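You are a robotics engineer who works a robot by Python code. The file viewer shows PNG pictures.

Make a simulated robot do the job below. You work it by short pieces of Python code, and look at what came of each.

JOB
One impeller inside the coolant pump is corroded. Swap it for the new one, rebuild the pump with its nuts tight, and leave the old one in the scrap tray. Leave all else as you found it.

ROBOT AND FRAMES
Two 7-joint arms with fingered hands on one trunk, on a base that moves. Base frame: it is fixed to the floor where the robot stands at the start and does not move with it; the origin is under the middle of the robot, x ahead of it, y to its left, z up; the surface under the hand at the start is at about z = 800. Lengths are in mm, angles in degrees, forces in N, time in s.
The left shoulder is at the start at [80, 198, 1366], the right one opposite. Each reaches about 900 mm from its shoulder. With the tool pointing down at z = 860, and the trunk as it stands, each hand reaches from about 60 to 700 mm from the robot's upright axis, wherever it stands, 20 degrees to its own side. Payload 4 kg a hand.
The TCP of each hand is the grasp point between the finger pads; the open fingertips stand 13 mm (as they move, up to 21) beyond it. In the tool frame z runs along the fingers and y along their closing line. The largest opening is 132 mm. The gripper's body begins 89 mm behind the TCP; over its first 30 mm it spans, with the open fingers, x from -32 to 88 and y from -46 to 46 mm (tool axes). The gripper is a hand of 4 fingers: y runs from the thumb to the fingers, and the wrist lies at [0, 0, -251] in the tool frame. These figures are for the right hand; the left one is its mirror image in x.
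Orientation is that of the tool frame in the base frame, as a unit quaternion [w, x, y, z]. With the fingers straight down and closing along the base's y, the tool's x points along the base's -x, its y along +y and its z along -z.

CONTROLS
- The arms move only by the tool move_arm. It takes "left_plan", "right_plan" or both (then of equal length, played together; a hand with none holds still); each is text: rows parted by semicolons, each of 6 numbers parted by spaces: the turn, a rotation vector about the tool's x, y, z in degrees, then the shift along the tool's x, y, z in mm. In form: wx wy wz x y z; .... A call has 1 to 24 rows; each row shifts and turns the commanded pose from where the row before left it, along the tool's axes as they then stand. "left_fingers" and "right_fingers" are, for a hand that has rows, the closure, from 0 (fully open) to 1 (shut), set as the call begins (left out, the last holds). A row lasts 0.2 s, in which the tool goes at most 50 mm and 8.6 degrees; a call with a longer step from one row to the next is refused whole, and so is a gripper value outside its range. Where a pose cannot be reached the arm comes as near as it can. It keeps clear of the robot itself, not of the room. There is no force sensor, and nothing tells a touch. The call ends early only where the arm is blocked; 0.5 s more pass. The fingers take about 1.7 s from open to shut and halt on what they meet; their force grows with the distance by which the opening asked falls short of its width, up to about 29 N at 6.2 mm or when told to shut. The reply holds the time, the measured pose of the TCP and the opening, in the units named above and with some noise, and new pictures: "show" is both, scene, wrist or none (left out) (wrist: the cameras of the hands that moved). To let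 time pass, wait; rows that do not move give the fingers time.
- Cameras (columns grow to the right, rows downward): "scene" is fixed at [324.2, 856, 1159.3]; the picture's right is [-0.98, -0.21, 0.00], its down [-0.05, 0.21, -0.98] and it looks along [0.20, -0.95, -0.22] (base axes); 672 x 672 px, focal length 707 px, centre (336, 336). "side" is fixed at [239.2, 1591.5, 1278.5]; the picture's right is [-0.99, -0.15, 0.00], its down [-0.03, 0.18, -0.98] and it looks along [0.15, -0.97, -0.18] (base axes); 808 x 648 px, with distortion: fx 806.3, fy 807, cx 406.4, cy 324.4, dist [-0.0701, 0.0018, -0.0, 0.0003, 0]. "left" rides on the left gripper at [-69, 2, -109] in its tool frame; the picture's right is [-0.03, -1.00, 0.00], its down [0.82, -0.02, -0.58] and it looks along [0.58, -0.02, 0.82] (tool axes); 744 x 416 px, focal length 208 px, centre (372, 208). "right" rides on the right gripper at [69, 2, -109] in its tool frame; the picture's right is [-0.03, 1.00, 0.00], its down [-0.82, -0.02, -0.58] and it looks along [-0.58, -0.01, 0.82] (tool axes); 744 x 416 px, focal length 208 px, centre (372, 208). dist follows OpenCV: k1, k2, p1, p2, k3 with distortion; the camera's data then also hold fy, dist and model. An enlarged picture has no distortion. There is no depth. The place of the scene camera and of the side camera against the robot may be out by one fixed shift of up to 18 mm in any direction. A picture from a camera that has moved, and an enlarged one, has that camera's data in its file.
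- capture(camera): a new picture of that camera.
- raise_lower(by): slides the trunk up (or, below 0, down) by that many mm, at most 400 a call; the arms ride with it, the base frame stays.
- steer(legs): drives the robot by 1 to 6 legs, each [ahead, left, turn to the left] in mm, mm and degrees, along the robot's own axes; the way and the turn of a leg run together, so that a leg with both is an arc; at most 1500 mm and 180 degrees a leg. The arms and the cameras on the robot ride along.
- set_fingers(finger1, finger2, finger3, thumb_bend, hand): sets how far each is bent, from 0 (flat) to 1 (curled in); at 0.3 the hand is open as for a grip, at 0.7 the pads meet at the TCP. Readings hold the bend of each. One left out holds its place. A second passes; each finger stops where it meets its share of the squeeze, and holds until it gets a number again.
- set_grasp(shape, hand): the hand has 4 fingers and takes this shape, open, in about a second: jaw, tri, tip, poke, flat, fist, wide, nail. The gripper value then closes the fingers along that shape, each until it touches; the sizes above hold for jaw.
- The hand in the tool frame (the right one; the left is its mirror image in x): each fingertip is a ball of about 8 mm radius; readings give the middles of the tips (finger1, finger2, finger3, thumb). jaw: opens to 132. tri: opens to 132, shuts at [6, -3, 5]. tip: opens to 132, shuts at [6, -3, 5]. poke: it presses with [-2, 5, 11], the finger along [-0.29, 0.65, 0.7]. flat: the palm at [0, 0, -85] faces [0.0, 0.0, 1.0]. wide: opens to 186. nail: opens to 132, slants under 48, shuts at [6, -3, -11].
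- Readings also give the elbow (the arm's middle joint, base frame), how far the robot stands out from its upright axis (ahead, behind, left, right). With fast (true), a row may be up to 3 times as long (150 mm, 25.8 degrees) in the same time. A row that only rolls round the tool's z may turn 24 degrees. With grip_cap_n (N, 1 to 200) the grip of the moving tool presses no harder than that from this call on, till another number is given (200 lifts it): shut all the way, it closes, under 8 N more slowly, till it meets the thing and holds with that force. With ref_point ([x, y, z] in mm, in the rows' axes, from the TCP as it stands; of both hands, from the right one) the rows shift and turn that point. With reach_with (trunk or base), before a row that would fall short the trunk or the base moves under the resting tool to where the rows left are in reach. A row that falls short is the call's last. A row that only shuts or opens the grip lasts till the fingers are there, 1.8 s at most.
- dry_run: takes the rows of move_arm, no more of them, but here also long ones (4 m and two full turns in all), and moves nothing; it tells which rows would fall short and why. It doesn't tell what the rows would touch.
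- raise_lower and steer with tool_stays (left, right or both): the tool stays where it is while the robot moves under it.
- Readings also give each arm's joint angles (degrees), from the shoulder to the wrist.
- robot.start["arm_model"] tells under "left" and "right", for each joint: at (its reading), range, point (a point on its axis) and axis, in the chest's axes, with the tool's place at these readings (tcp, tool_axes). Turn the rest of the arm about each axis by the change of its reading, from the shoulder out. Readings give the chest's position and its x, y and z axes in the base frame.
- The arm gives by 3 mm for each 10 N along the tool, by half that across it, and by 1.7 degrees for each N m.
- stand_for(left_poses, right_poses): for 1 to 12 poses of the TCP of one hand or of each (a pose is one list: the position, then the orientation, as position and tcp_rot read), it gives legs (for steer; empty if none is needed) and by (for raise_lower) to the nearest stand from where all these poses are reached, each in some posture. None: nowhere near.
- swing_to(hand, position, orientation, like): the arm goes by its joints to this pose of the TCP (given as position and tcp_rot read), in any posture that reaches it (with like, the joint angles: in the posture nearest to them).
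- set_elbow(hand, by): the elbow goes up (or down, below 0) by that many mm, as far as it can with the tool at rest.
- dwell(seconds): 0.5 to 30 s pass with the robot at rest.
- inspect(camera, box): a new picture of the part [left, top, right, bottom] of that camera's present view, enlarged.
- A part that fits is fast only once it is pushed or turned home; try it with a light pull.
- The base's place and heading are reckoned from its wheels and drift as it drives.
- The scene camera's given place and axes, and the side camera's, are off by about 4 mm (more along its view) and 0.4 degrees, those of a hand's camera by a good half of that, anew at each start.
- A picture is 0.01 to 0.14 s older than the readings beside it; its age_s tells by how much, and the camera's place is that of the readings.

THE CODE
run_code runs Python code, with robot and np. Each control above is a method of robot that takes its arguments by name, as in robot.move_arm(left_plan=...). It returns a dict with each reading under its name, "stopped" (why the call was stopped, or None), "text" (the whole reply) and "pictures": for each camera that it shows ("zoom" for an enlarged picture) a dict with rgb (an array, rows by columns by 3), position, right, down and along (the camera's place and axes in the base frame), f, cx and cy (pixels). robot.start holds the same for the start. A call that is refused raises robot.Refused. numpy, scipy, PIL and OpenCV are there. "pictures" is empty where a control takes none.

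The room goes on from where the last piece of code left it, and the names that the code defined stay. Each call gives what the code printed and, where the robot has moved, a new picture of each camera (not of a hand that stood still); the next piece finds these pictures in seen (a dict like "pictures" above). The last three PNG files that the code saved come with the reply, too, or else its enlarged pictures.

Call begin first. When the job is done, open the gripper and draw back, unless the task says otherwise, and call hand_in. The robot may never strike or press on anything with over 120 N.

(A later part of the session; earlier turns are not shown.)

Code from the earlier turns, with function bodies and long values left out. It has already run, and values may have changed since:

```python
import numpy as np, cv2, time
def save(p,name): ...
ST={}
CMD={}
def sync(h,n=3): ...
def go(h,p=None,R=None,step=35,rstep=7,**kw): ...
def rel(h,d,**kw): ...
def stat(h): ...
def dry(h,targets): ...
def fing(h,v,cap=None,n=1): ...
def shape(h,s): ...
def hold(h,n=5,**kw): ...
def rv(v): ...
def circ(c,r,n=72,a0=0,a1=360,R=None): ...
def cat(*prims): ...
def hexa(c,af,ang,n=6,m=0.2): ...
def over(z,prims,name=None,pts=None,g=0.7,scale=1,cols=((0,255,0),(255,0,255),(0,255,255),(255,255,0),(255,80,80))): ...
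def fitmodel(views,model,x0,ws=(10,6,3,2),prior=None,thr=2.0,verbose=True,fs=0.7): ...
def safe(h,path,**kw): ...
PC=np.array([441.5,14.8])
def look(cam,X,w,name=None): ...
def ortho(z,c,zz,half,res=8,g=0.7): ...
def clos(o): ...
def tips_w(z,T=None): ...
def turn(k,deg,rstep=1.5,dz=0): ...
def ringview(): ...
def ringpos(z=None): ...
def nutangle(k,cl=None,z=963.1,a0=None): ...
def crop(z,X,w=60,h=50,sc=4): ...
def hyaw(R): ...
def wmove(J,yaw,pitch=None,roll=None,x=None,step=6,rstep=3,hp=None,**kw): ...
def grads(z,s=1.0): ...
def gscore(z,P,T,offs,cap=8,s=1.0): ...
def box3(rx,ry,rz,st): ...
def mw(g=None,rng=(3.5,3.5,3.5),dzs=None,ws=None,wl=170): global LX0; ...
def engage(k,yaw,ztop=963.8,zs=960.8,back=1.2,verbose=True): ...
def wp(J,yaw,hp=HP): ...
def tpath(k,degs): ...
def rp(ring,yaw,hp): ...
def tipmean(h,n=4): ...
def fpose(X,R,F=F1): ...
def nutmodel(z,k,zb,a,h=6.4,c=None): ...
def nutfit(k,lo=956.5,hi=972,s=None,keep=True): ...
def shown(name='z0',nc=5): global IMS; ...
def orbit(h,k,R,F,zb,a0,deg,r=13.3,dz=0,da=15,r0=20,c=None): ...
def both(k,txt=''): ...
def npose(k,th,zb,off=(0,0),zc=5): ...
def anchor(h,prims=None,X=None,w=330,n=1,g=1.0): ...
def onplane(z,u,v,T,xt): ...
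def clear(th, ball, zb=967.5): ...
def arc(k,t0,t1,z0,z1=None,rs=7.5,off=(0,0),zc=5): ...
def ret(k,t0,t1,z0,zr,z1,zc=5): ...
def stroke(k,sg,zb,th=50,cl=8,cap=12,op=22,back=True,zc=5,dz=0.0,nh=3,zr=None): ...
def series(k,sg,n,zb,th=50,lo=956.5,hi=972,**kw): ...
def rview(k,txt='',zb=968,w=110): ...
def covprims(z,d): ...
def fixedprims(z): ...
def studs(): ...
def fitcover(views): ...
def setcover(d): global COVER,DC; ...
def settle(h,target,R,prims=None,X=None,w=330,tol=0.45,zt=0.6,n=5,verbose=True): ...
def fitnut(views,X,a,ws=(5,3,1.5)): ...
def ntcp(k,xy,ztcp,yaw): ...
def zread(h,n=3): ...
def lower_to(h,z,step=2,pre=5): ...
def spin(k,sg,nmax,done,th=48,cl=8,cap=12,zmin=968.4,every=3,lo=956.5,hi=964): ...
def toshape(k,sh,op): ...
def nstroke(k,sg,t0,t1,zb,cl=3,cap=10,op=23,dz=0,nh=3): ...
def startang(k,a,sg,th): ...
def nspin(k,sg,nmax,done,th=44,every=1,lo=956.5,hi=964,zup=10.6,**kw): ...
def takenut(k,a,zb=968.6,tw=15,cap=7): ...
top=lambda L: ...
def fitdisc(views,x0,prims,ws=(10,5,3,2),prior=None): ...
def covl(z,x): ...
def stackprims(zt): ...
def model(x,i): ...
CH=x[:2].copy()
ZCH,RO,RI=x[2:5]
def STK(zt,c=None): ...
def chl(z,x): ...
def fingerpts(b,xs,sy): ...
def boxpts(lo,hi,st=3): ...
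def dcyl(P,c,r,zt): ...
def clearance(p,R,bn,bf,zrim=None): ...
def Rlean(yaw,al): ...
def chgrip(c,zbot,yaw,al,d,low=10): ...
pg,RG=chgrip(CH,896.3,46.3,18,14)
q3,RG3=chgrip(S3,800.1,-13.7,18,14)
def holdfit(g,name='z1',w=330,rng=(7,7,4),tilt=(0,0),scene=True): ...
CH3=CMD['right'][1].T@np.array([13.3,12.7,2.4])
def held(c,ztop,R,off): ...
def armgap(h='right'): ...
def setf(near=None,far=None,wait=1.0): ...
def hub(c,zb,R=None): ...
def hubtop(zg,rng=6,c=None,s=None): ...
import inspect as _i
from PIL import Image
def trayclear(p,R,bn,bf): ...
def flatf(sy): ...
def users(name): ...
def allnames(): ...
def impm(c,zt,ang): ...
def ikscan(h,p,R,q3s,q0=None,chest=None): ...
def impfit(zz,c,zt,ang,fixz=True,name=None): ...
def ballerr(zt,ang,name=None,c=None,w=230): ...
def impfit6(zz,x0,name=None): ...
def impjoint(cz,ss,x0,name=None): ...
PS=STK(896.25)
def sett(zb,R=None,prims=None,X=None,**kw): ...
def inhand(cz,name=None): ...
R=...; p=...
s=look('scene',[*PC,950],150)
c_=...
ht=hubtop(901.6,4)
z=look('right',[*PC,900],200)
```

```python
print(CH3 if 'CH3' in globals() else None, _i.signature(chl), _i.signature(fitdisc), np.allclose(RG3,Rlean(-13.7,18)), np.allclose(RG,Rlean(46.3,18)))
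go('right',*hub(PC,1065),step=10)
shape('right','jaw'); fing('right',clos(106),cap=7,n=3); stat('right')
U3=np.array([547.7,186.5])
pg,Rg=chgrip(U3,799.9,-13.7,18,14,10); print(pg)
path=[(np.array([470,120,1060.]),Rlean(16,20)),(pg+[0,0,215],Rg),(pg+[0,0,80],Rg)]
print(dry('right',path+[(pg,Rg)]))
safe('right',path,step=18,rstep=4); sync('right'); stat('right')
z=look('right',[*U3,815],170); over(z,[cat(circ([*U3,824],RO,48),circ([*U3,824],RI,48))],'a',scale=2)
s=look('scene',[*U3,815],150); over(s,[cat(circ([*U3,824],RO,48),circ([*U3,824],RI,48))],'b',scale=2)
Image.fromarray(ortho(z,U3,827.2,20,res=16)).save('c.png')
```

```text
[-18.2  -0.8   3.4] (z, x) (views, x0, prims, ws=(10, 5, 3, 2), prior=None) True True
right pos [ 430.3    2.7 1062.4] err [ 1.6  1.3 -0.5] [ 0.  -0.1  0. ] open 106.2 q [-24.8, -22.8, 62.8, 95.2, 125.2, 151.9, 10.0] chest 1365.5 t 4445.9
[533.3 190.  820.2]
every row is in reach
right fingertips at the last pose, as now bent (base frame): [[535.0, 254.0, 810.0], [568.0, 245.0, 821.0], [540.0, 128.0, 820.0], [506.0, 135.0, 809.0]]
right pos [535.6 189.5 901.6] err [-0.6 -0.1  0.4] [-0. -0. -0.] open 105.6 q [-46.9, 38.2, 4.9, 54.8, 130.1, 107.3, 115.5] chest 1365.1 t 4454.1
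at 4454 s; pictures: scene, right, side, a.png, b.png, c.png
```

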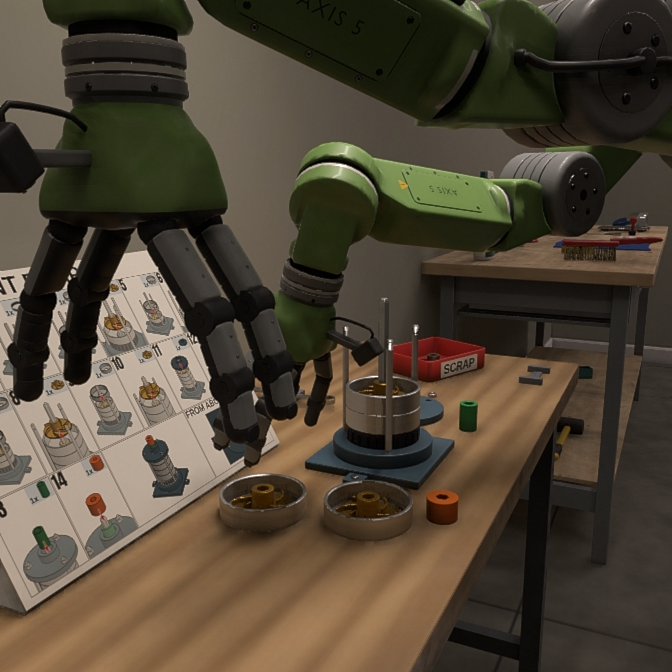

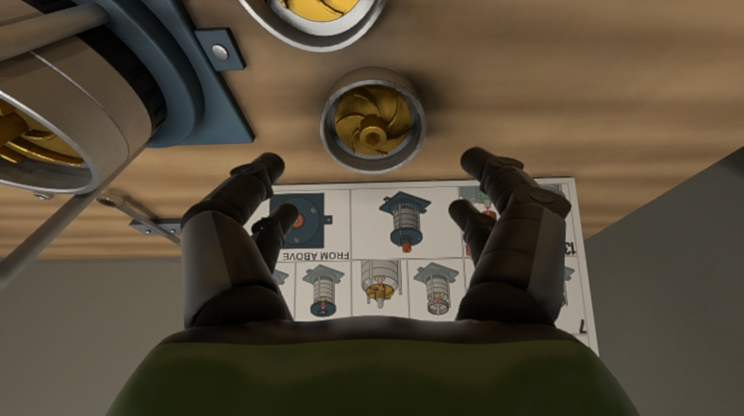

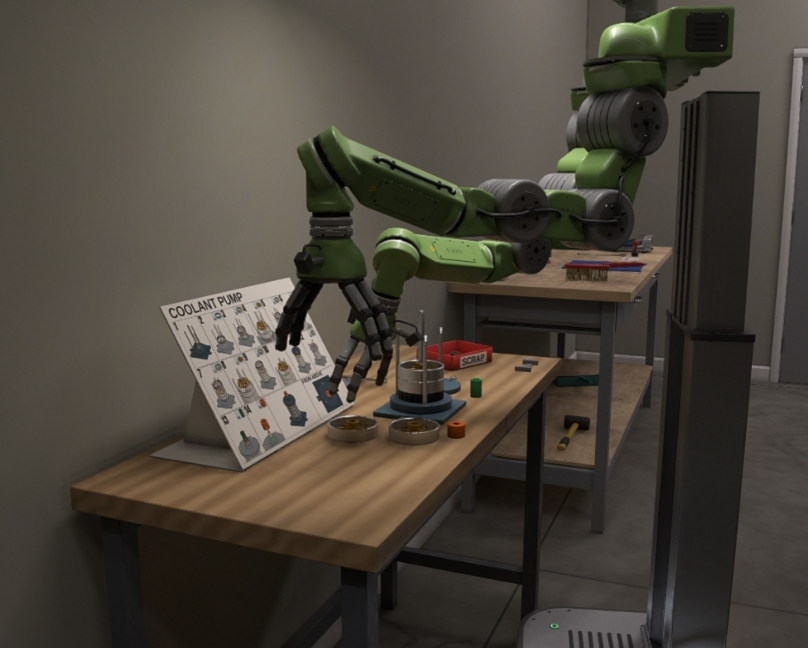

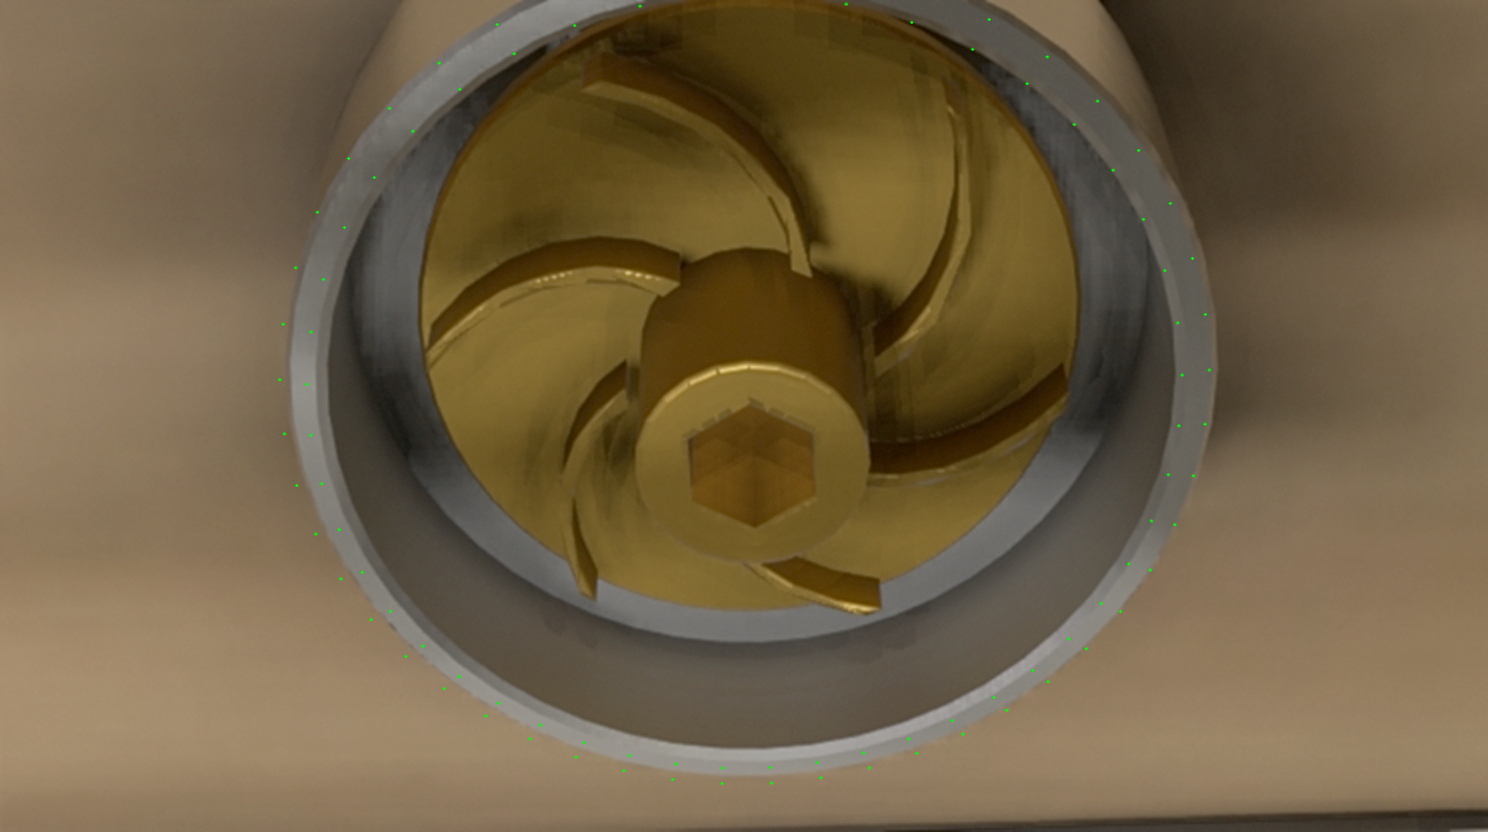

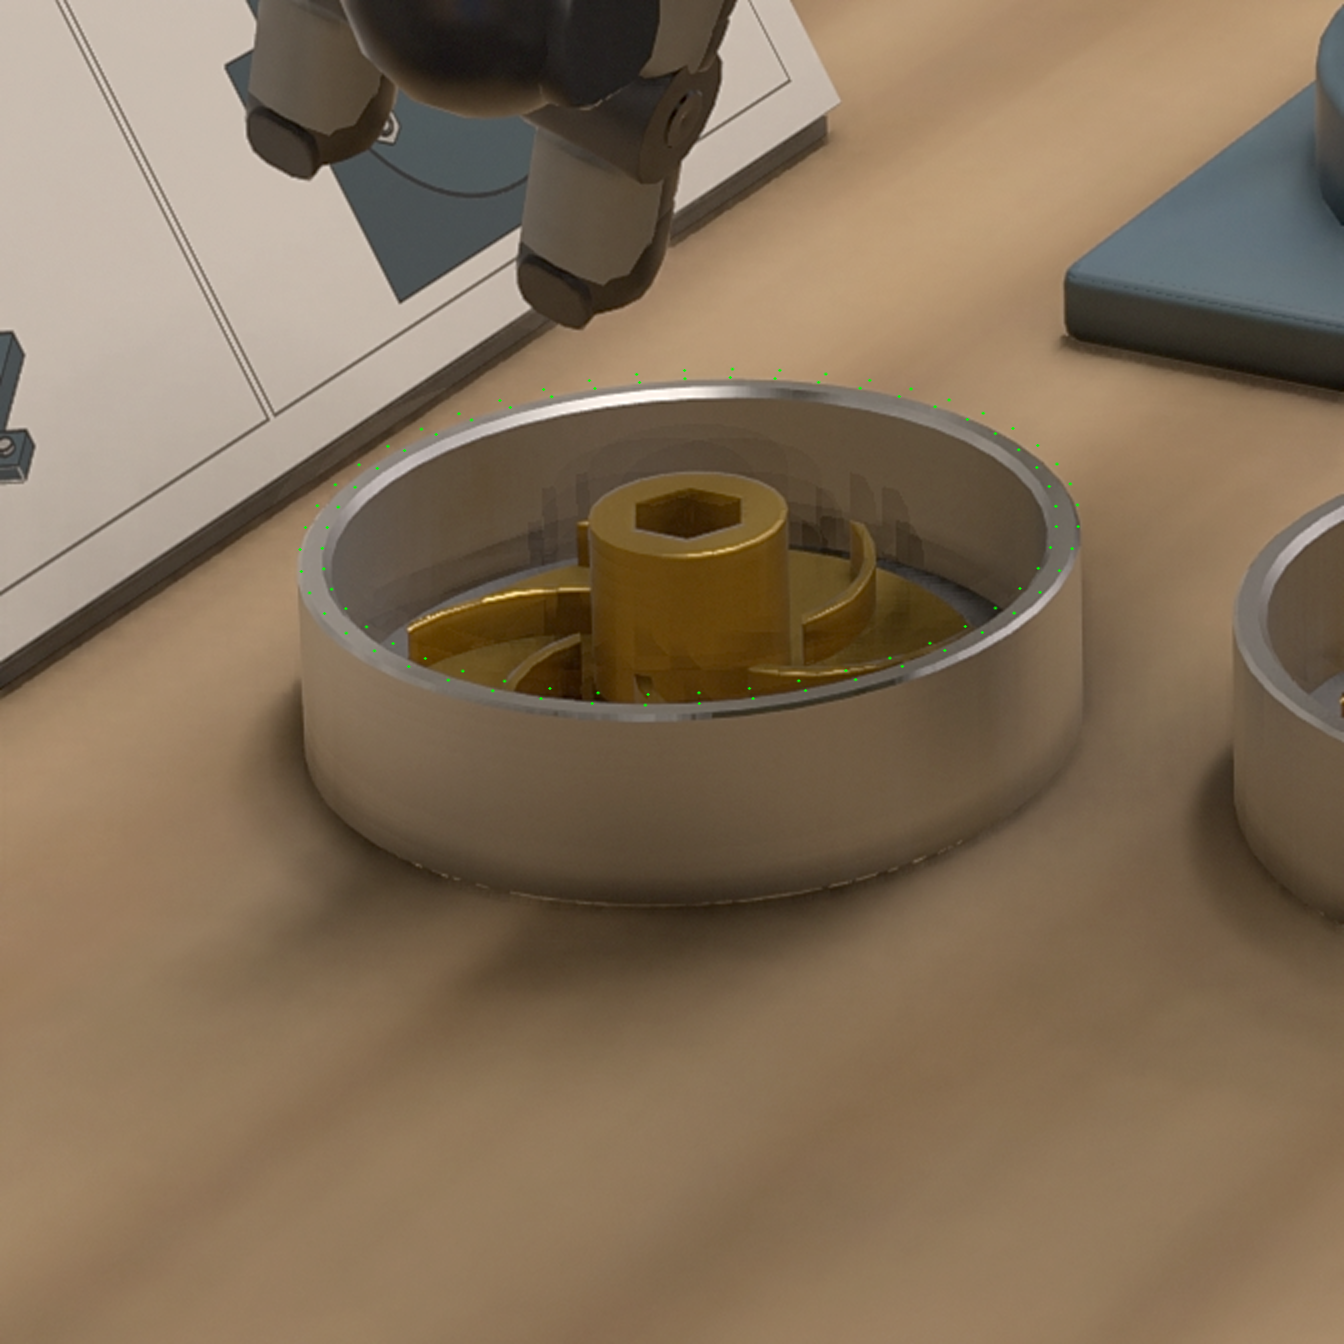

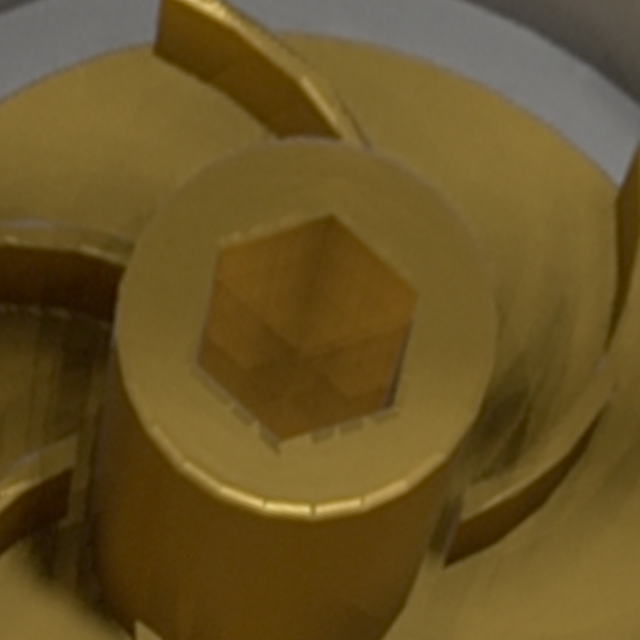

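```python
def rimfit(zz,c,zt,name=None,tilt=False,fixz=False):
    def mdl(x):
        a=np.degrees(np.arctan2(*(zz['position'][:2]-x[:2])[::-1]))
        P,T=cat(circ([0,0,-0.3],RO,40,a+70,a+290),circ([0,0,-0.3],RI,24,a-70,a+70),circ([0,0,-23.7],RO-0.2,20,a-50,a+50))
        Q=rv([x[3],x[4],0]); return P@Q.T+x[:3],T@Q.T
    x=fitmodel([zz],lambda x,i:(zz,*mdl(x)),np.array([*c,zt,0,0],float),ws=(12,7,4,2),prior=lambda x:np.r_[x[3:]*(0.1 if tilt else 10),(x[2]-zt)*(5 if fixz else 0.1)],verbose=False)
    if name: over(zz,[mdl(x)],name,scale=2)
    return x
go('right',pg+[0,0,40],Rg,step=8); sync('right')
z=look('right',[*U3,812],300); x_=rimfit(z,U3+[-0.4,0.9],823.6,'a'); print(x_, z['T'][0]-CMD['right'][0]); print(armgap())
s=look('scene',[*U3,830],170); print(rimfit(s,U3+[-0.4,0.9],823.6,'b',fixz=True))
```

```text
[546.9 187.3 821.4   0.    1.6] [-0.2  0.4  0.3]
144.0
[546.6 190.1 823.6   2.    0. ]
at 4457 s; pictures: scene, right, side, a.png, b.png
```

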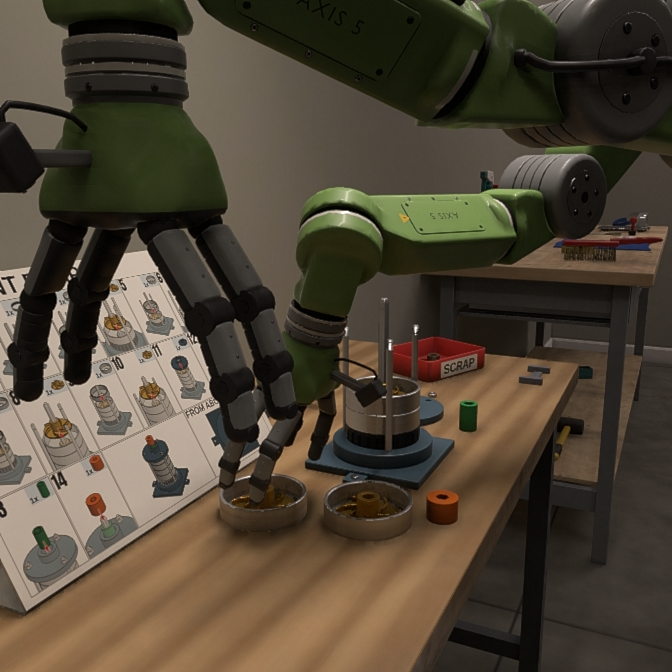

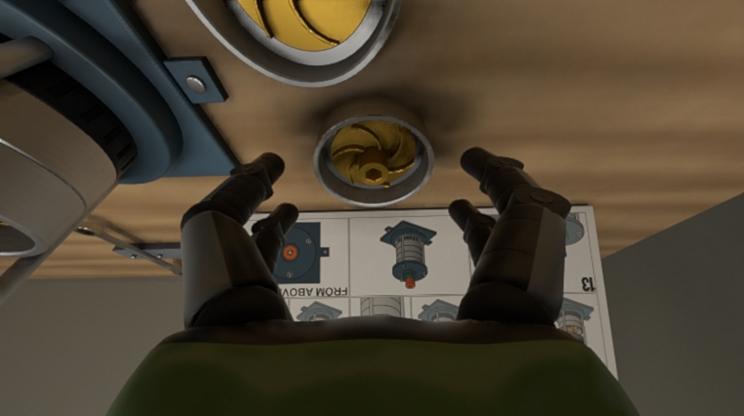

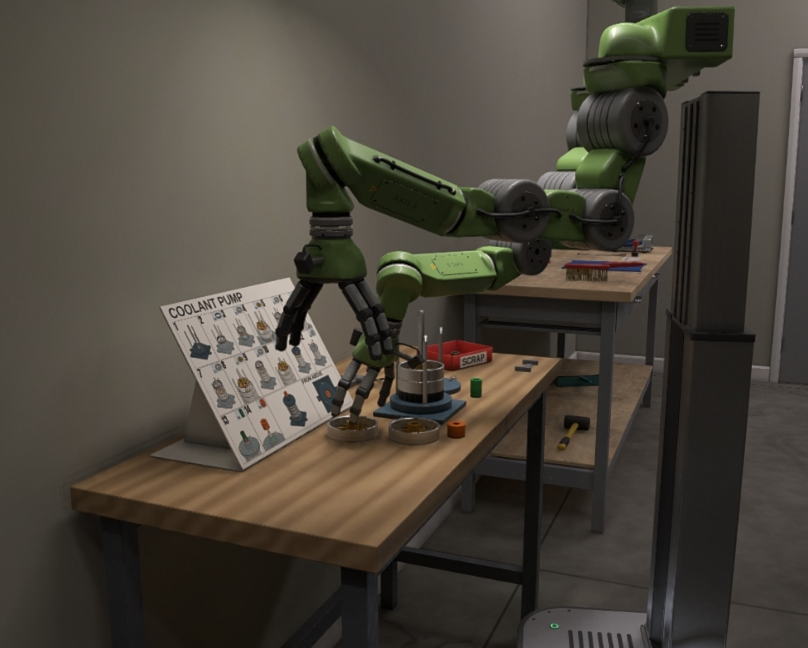

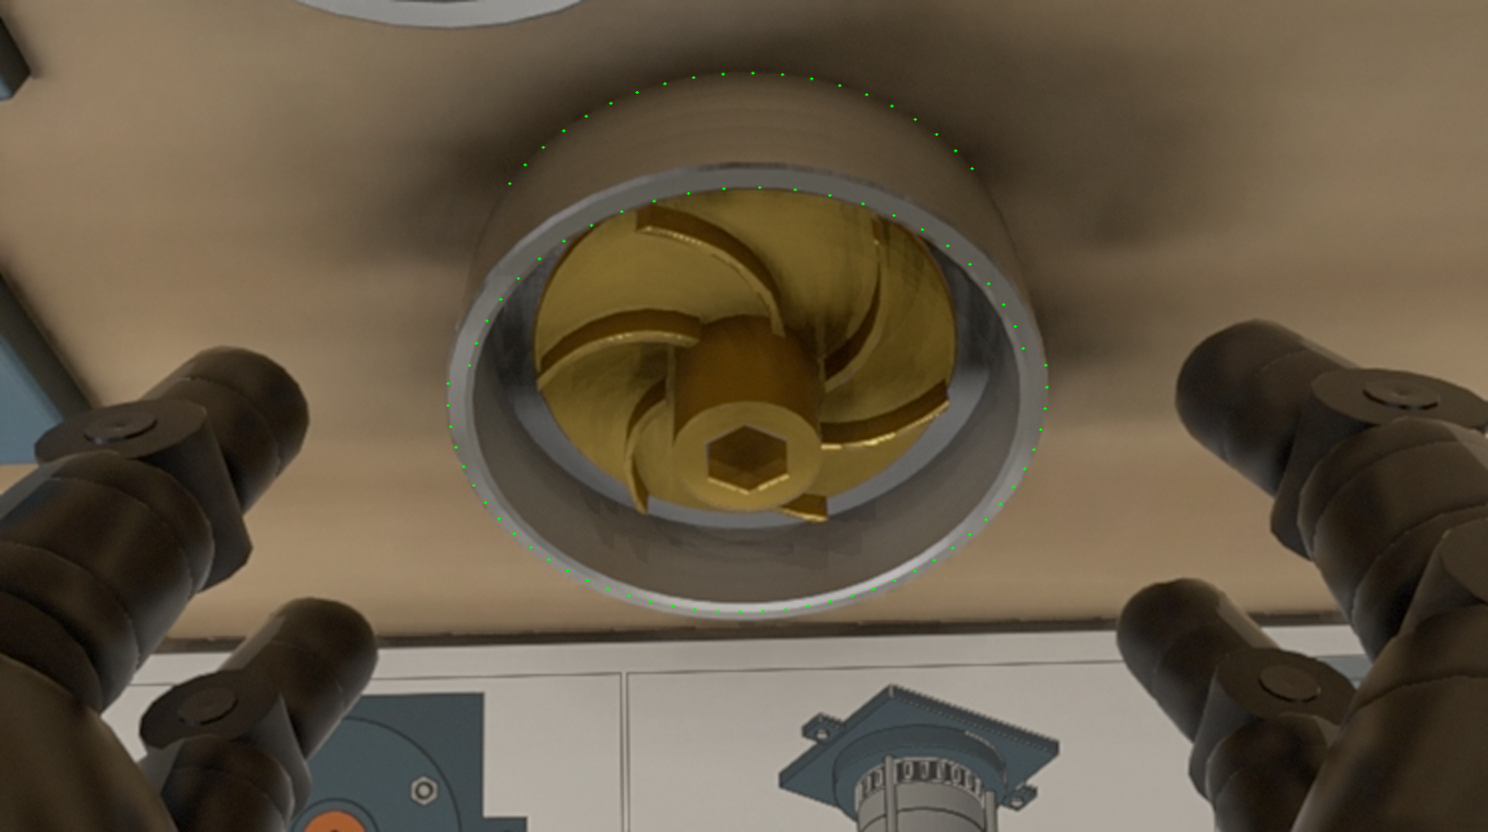

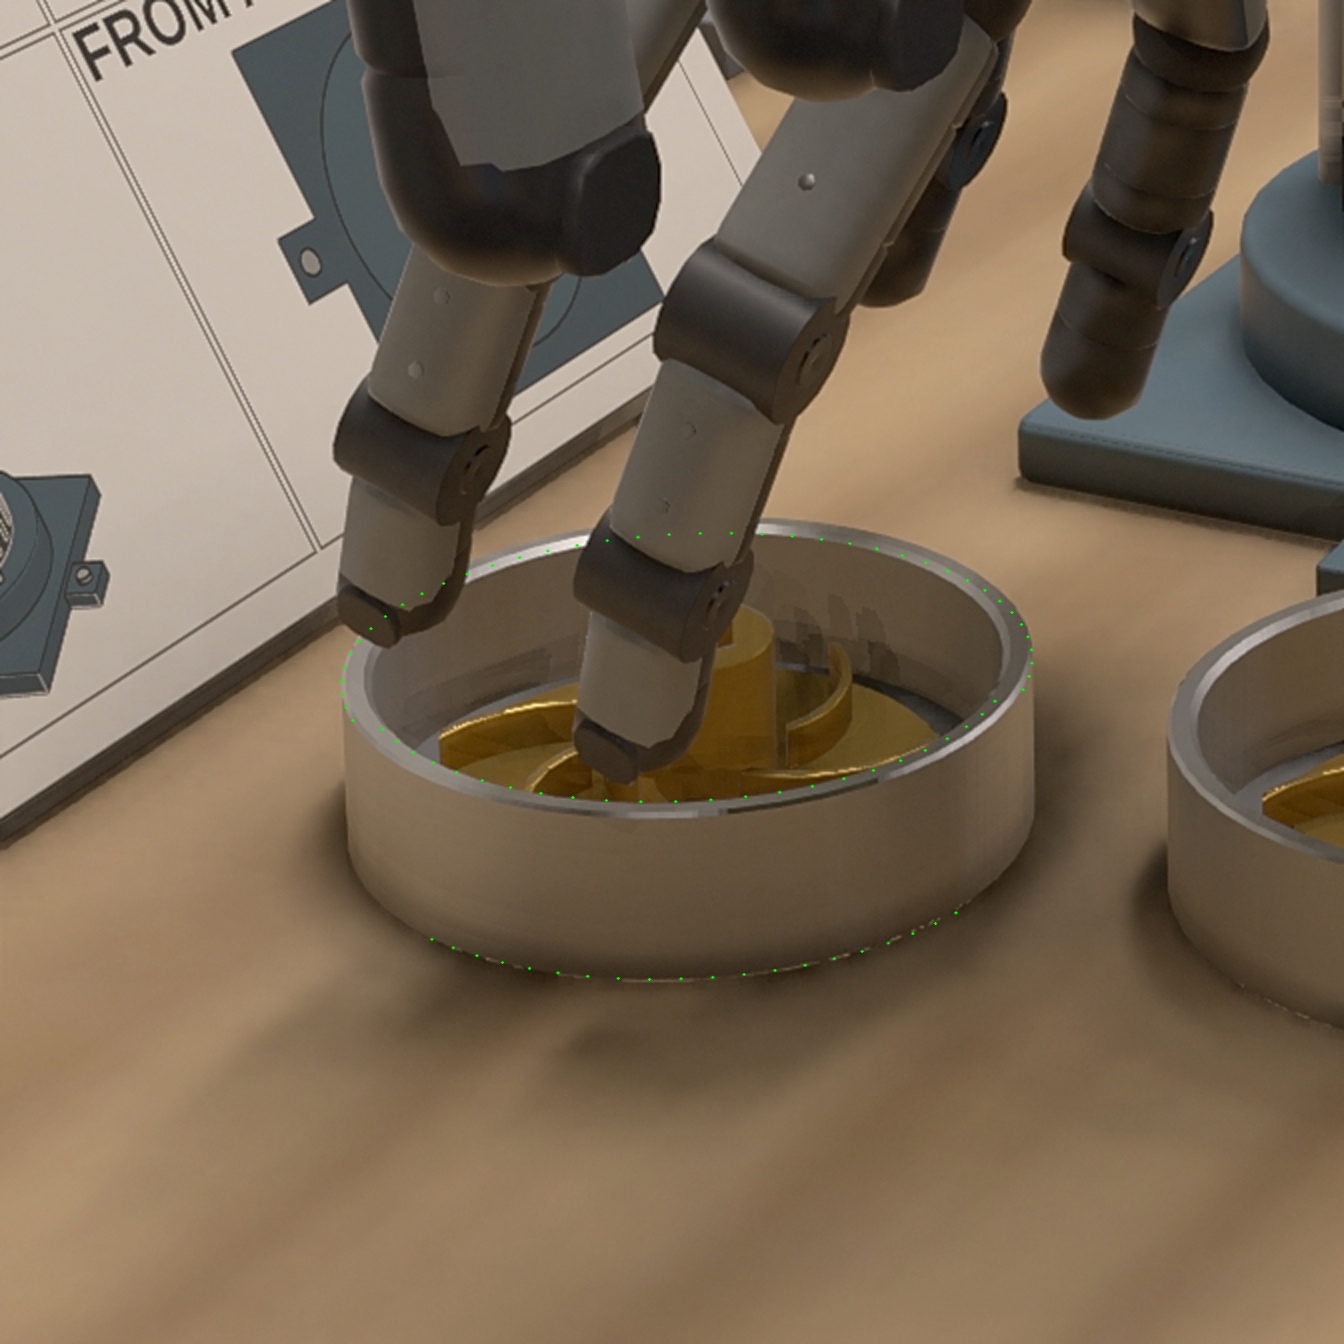

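```python
def rimprims(cam,c,Q=np.eye(3),skip=None):
    a=np.degrees(np.arctan2(*(cam['position'][:2]-np.array(c[:2]))[::-1]))
    P,T=cat(circ([0,0,-0.5],RO,40,a+75,a+285),circ([0,0,-0.2],RI+0.1,24,a-70,a+70),circ([0,0,-23.7],RO-0.2,20,a-50,a+50))
    return P@Q.T+np.array(c),T@Q.T
def rimfit(zz,c,zt,name=None,tilt=False,ws=(12,7,4,2),t0=(0,0)):
    def mdl(x): return rimprims(zz,x[:3],rv([x[3],x[4],0]) if tilt else np.eye(3))
    x=fitmodel([zz],lambda x,i:(zz,*mdl(x)),np.array([*c,zt]+(list(t0) if tilt else []),float),ws=ws,verbose=False)
    if name: over(zz,[mdl(x)],name,scale=2)
    return x
for i in range(2):
    z=look('right',[*U3,812],300); x_=rimfit(z,[547.2,187.4],823.3,'a'); print(x_, z['T'][0]-CMD['right'][0])
U3=np.array([547.2,187.4])
pg,Rg=chgrip(U3,799.9,-13.7,18,16,10.3); print(pg, Rg.T@(np.array([*U3,823.9])-pg))
go('right',pg+[0,0,14],Rg,step=5); sync('right')
z=look('right',[*U3,812],360); x_=rimfit(z,U3,823.3,'b'); print(x_, z['T'][0]-CMD['right'][0]); print(tips_w(z))
```

```text
[551.2 185.9 814.5] [-0.2  0.4  0.3]
[551.3 185.8 814.4] [-0.2  0.4  0.3]
[530.9 191.4 820.5] [-17.  -0.   2.]
[551.6 186.7 816.5] [-0.1  0.3  0.2]
[[530.3 256.1 825.1]
 [563.6 248.2 835.1]
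 [535.1 129.4 835.4]
 [502.  137.4 823.9]]
at 4460 s; pictures: scene, right, side, a.png, b.png
```

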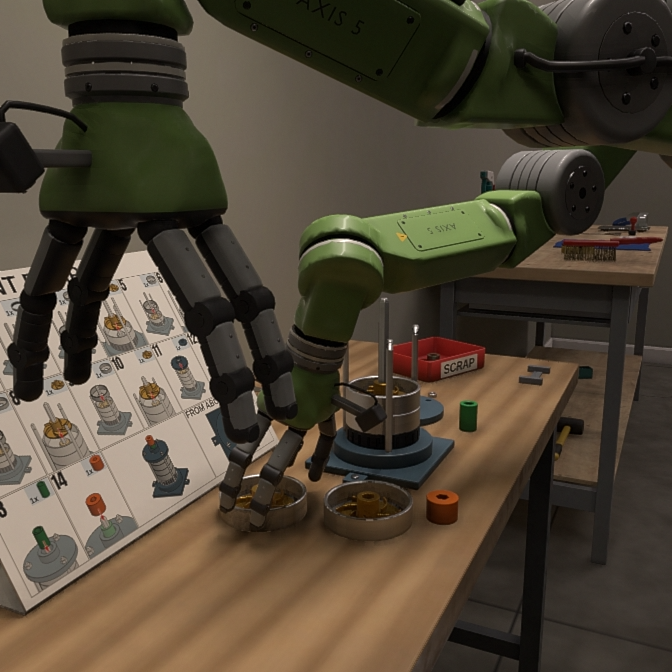

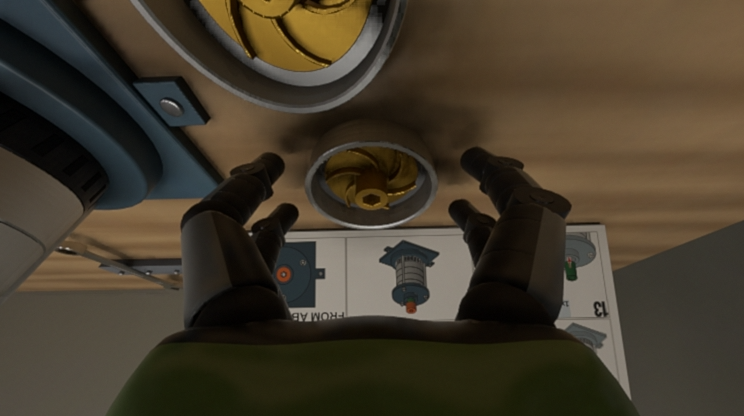

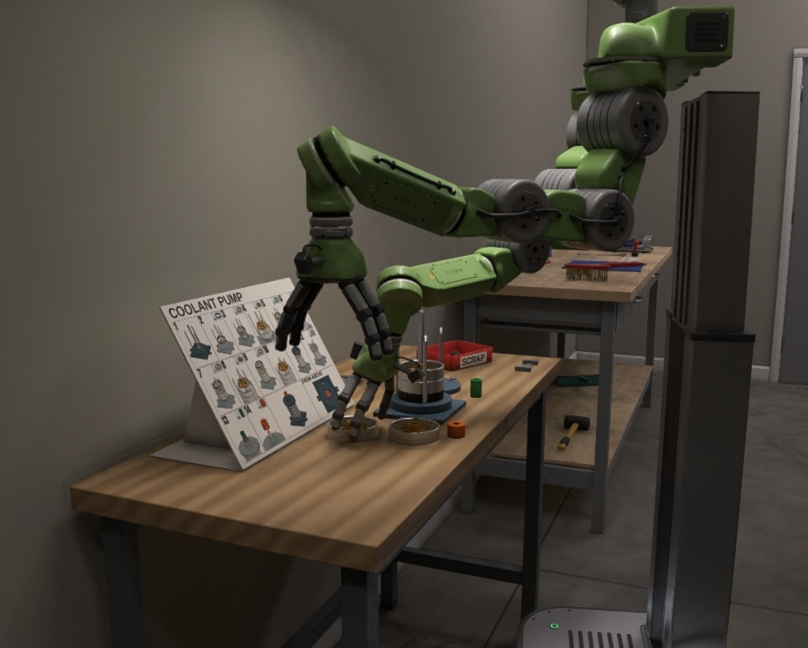

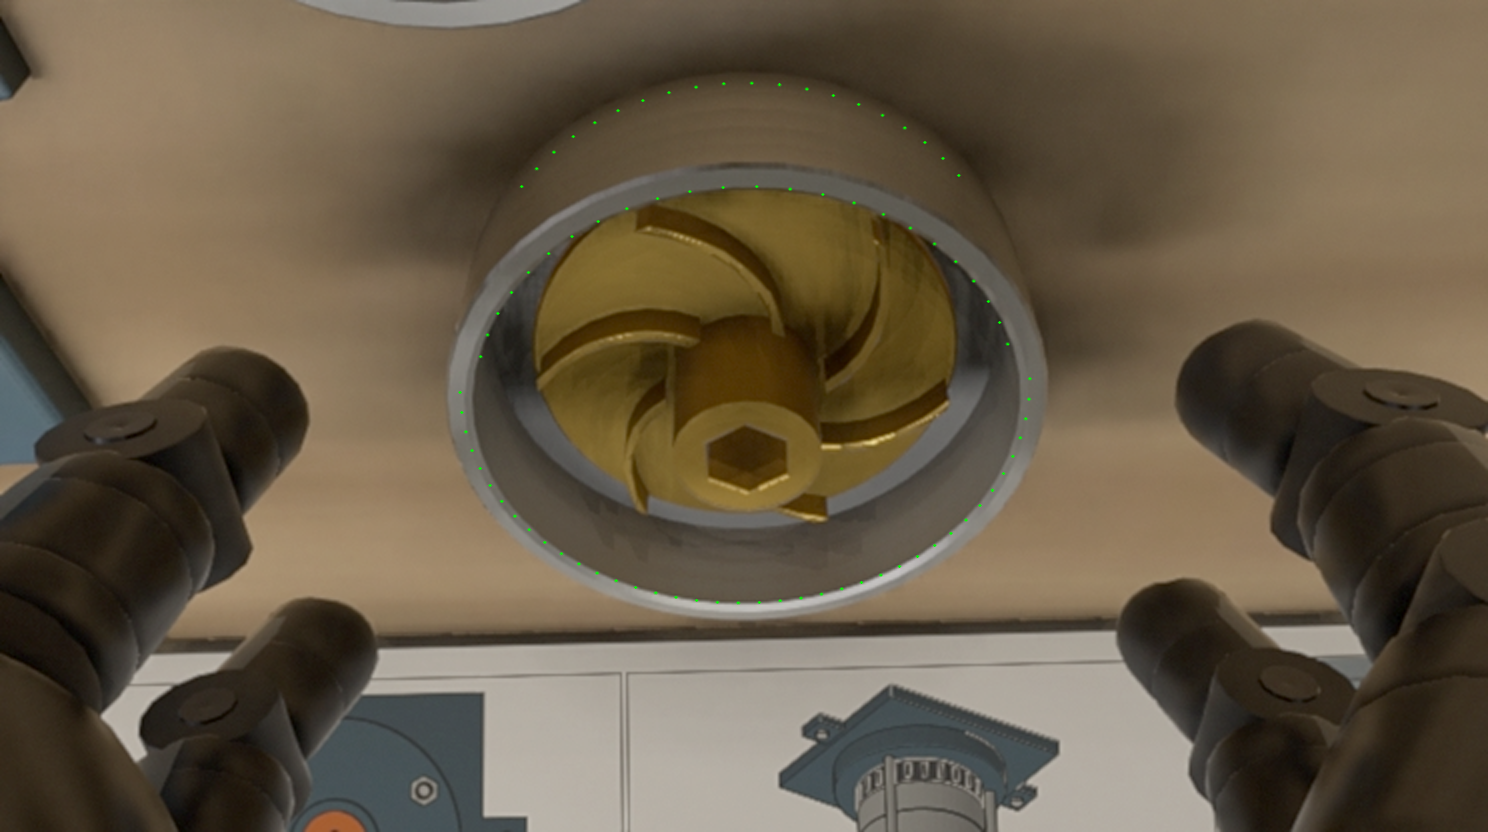

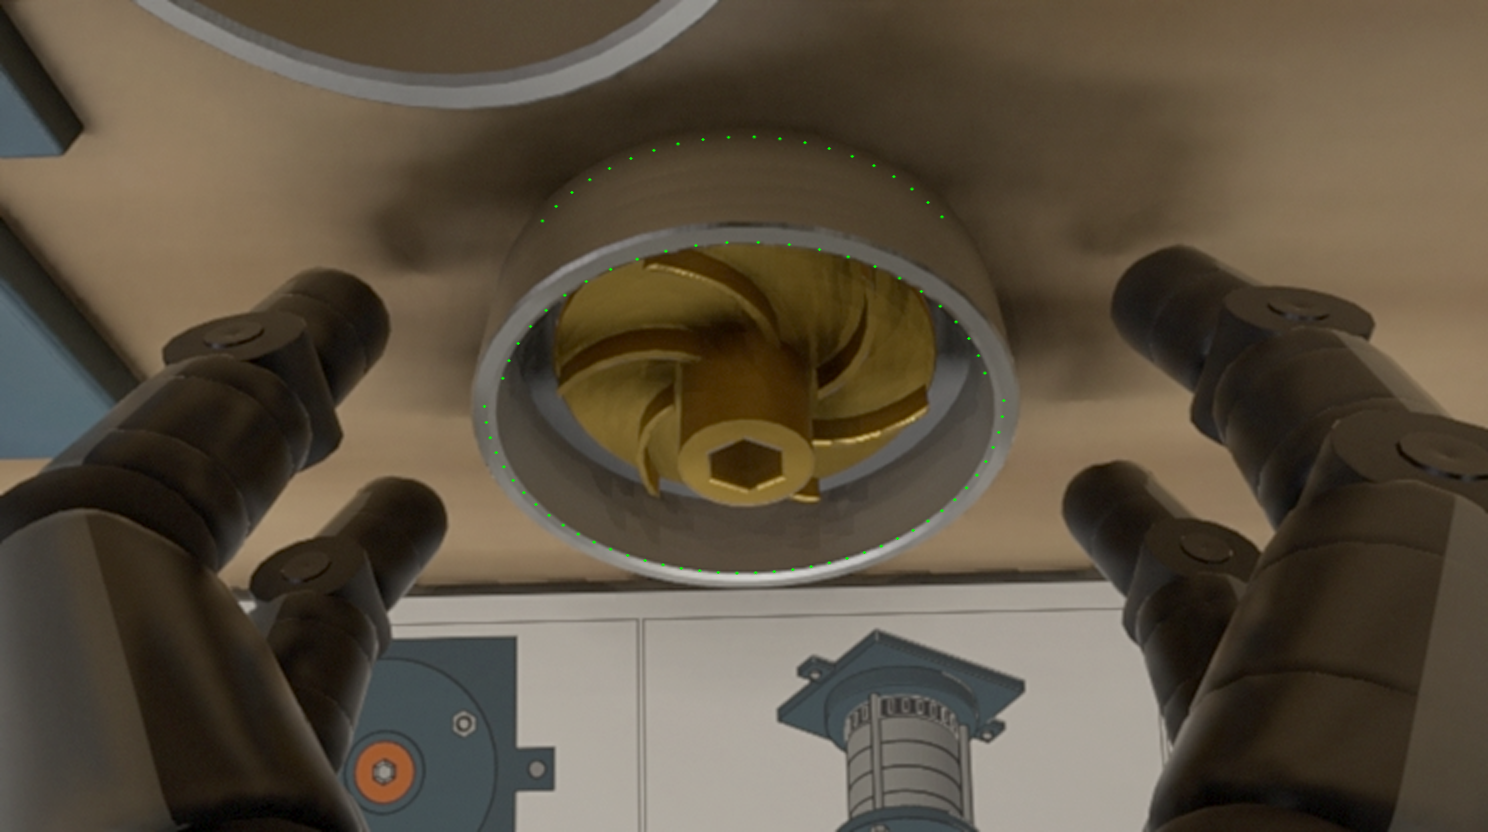

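```python
def rimfit(zz,c,zt,name=None,rng=(3,3,3),Q=np.eye(3),tilt=False):
    def mdl(x,Q=Q):
        P,T=cat(circ([0,0,-0.3],RO,56),circ([0,0,-0.3],RI,56)); return P@Q.T+x[:3],T@Q.T
    x0=np.array([*c,zt],float); P,T=mdl(x0)
    g_=np.stack(np.meshgrid(*[np.arange(-r,r+.01,0.3) for r in rng],indexing='ij'),-1).reshape(-1,3)
    sc_=gscore(zz,P,T,g_,cap=5); x0=x0+g_[sc_.argmax()]
    if tilt: f=lambda x:mdl(x,rv([x[3],x[4],0])@Q); x0=np.r_[x0,0,0]
    else: f=mdl
    x=fitmodel([zz],lambda x,i:(zz,*f(x)),x0,ws=(3,2,2),verbose=False)
    if name: over(zz,[f(x)],name,scale=2)
    return x
def hexfit(zz,c,zt,ang,name=None,rng=4):
    def mdl(x): return cat(circ([x[0],x[1],zt],11.75,36),hexa([x[0],x[1],zt],12.8,x[2],5))
    g_=np.stack(np.meshgrid(np.arange(-rng,rng+.01,0.3),np.arange(-rng,rng+.01,0.3),[0],indexing='ij'),-1).reshape(-1,3)
    best=None
    for da in (-12,-6,0,6,12):
        sc_=gscore(zz,*mdl([*c,ang+da]),g_,cap=5); i=sc_.argmax()
        if best is None or sc_[i]>best[0]: best=(sc_[i],[c[0]+g_[i,0],c[1]+g_[i,1],ang+da])
    x=fitmodel([zz],lambda x,i:(zz,*mdl(x)),np.array(best[1]),ws=(3,2,2),verbose=False)
    if name: over(zz,[mdl(x)],name,scale=2)
    return x
x_=rimfit(z,U3,823.3,'a'); print(x_, hexfit(z,x_[:2],x_[2]+3.0,17,'b'), armgap())
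```

```text
[547.5 188.  822.6] [547.1 188.1  18.4] 139.0
at 4460 s; pictures: a.png, b.png
```

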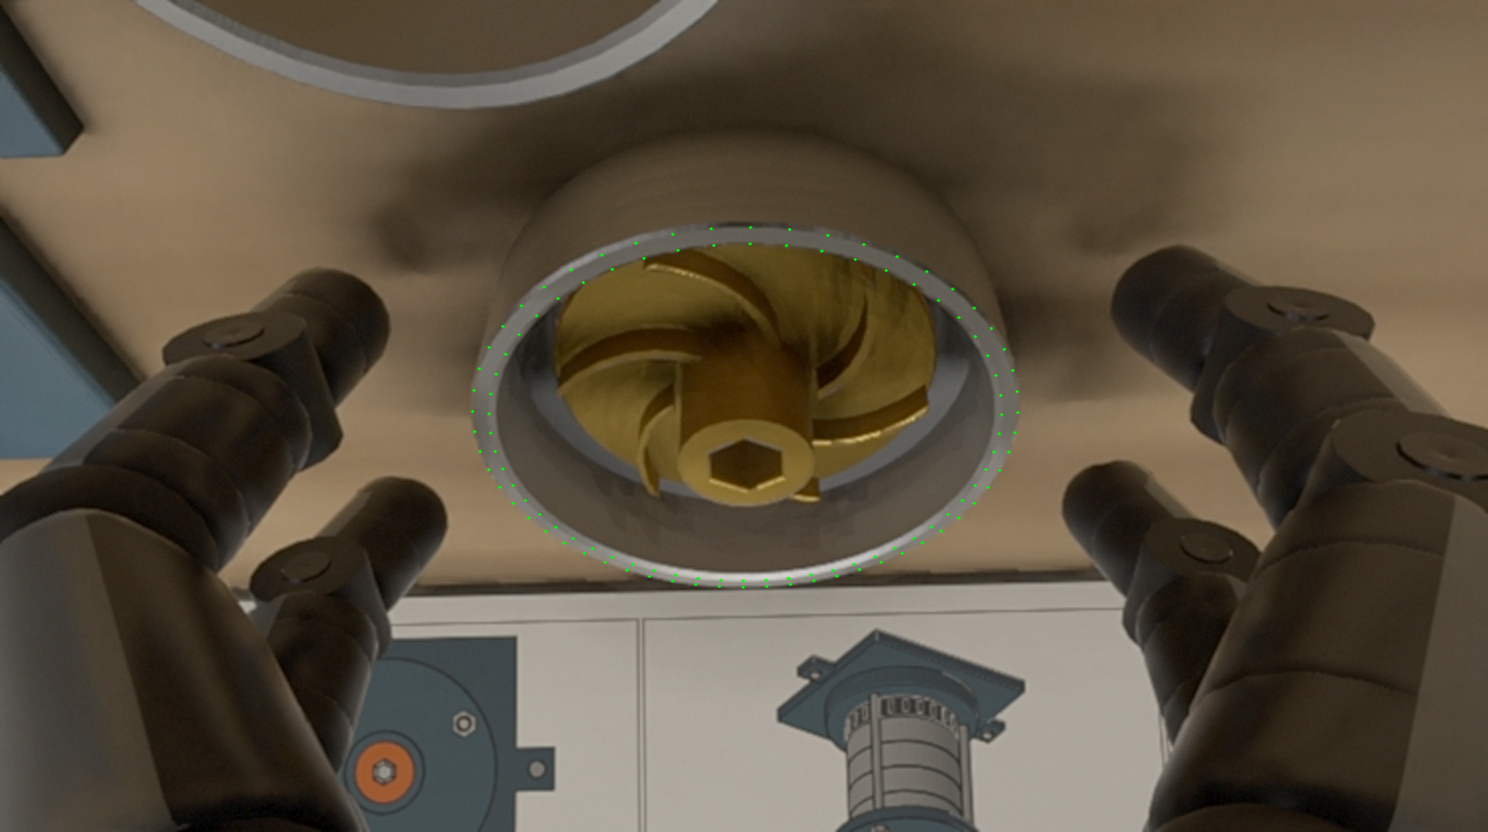

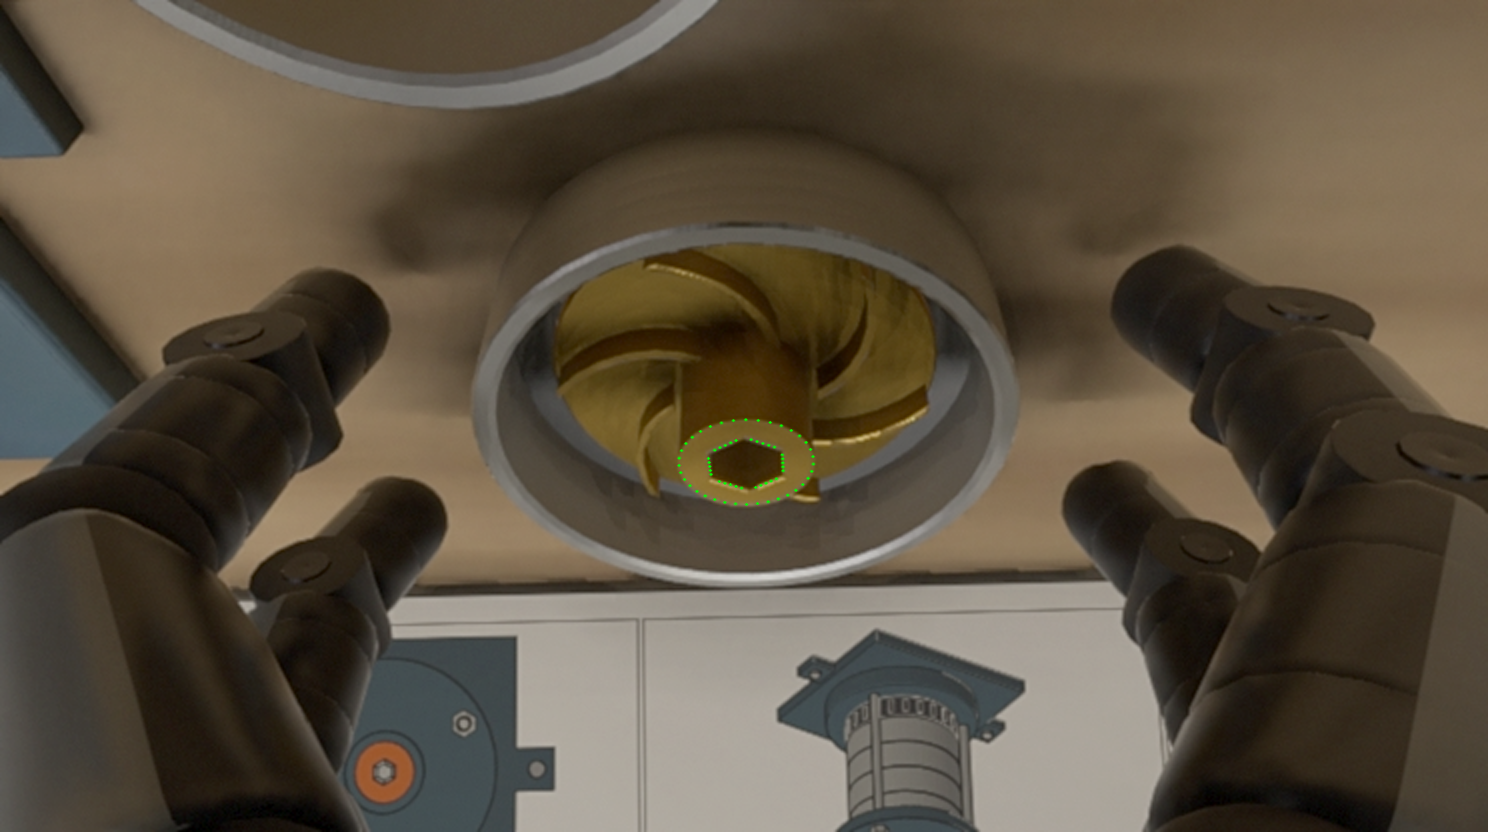

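```python
OFF3=np.array([-17.,0,2.3]); tgt=x_[:3]-Rg@OFF3; print(tgt)
go('right',CMD['right'][0]+(tgt-z['T'][0])+[0,0,3],Rg,step=3)
for i in range(3):
    z=look('right',[*U3,818],360); x_=rimfit(z,x_[:2],x_[2],'a'); p,R=z['T']; o_=R.T@(x_-p); d_=R@(o_-OFF3); print(x_,o_,d_)
    if np.linalg.norm(d_)<0.7: break
    rel('right',0.85*d_,step=1.5)
fing('right',1.0,cap=7,n=3); hold('right',3); fing('right',1.0,cap=12,n=3); print(ST['right_fingertips'])
z=look('right',[*U3,818],360); x_=rimfit(z,x_[:2],x_[2],'a',tilt=True); p,R=z['T']; print(x_,R.T@(x_[:3]-p))
rel('right',[0,0,8],step=2); rel('right',[0,0,17],step=4); robot.dwell(seconds=0.5)
z=look('right',[*U3,843],360); x_=rimfit(z,x_[:2],x_[2]+25,'a',tilt=True); p,R=z['T']; print(x_,R.T@(x_[:3]-p),ST['right_fingertips'])
s=look('scene',[*U3,840],170); over(s,[circ(x_[:3],RO,48)],'b',scale=2)
```

```text
[531.1 192.  819.5]
[550.2 187.7 819.3] [-17.1   0.8   9.2] [ 2.3  0.3 -6.5]
[550.4 186.1 820.5] [-16.2  -1.3   4.8] [-0.3 -1.3 -2.7]
[550.4 186.1 820.4] [-16.2  -0.9   4.6] [-0.3 -0.8 -2.5]
[[17.7, 43.3, 5.4], [-17.9, 49.8, 5.9], [-17.7, -53.1, 6.5], [18.4, -47.7, 5.8]]
[548.6 187.1 822.   -0.5   0.3] [-14.3  -2.1   3. ]
[546.1 188.3 843.1  -1.    0.1] [-13.3   2.1  -1.4] [[18.3, 42.7, 5.0], [-17.9, 49.8, 5.9], [-17.7, -53.1, 6.5], [17.5, -46.2, 6.0]]
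at 4470 s; pictures: scene, right, side, a.png, b.png
```

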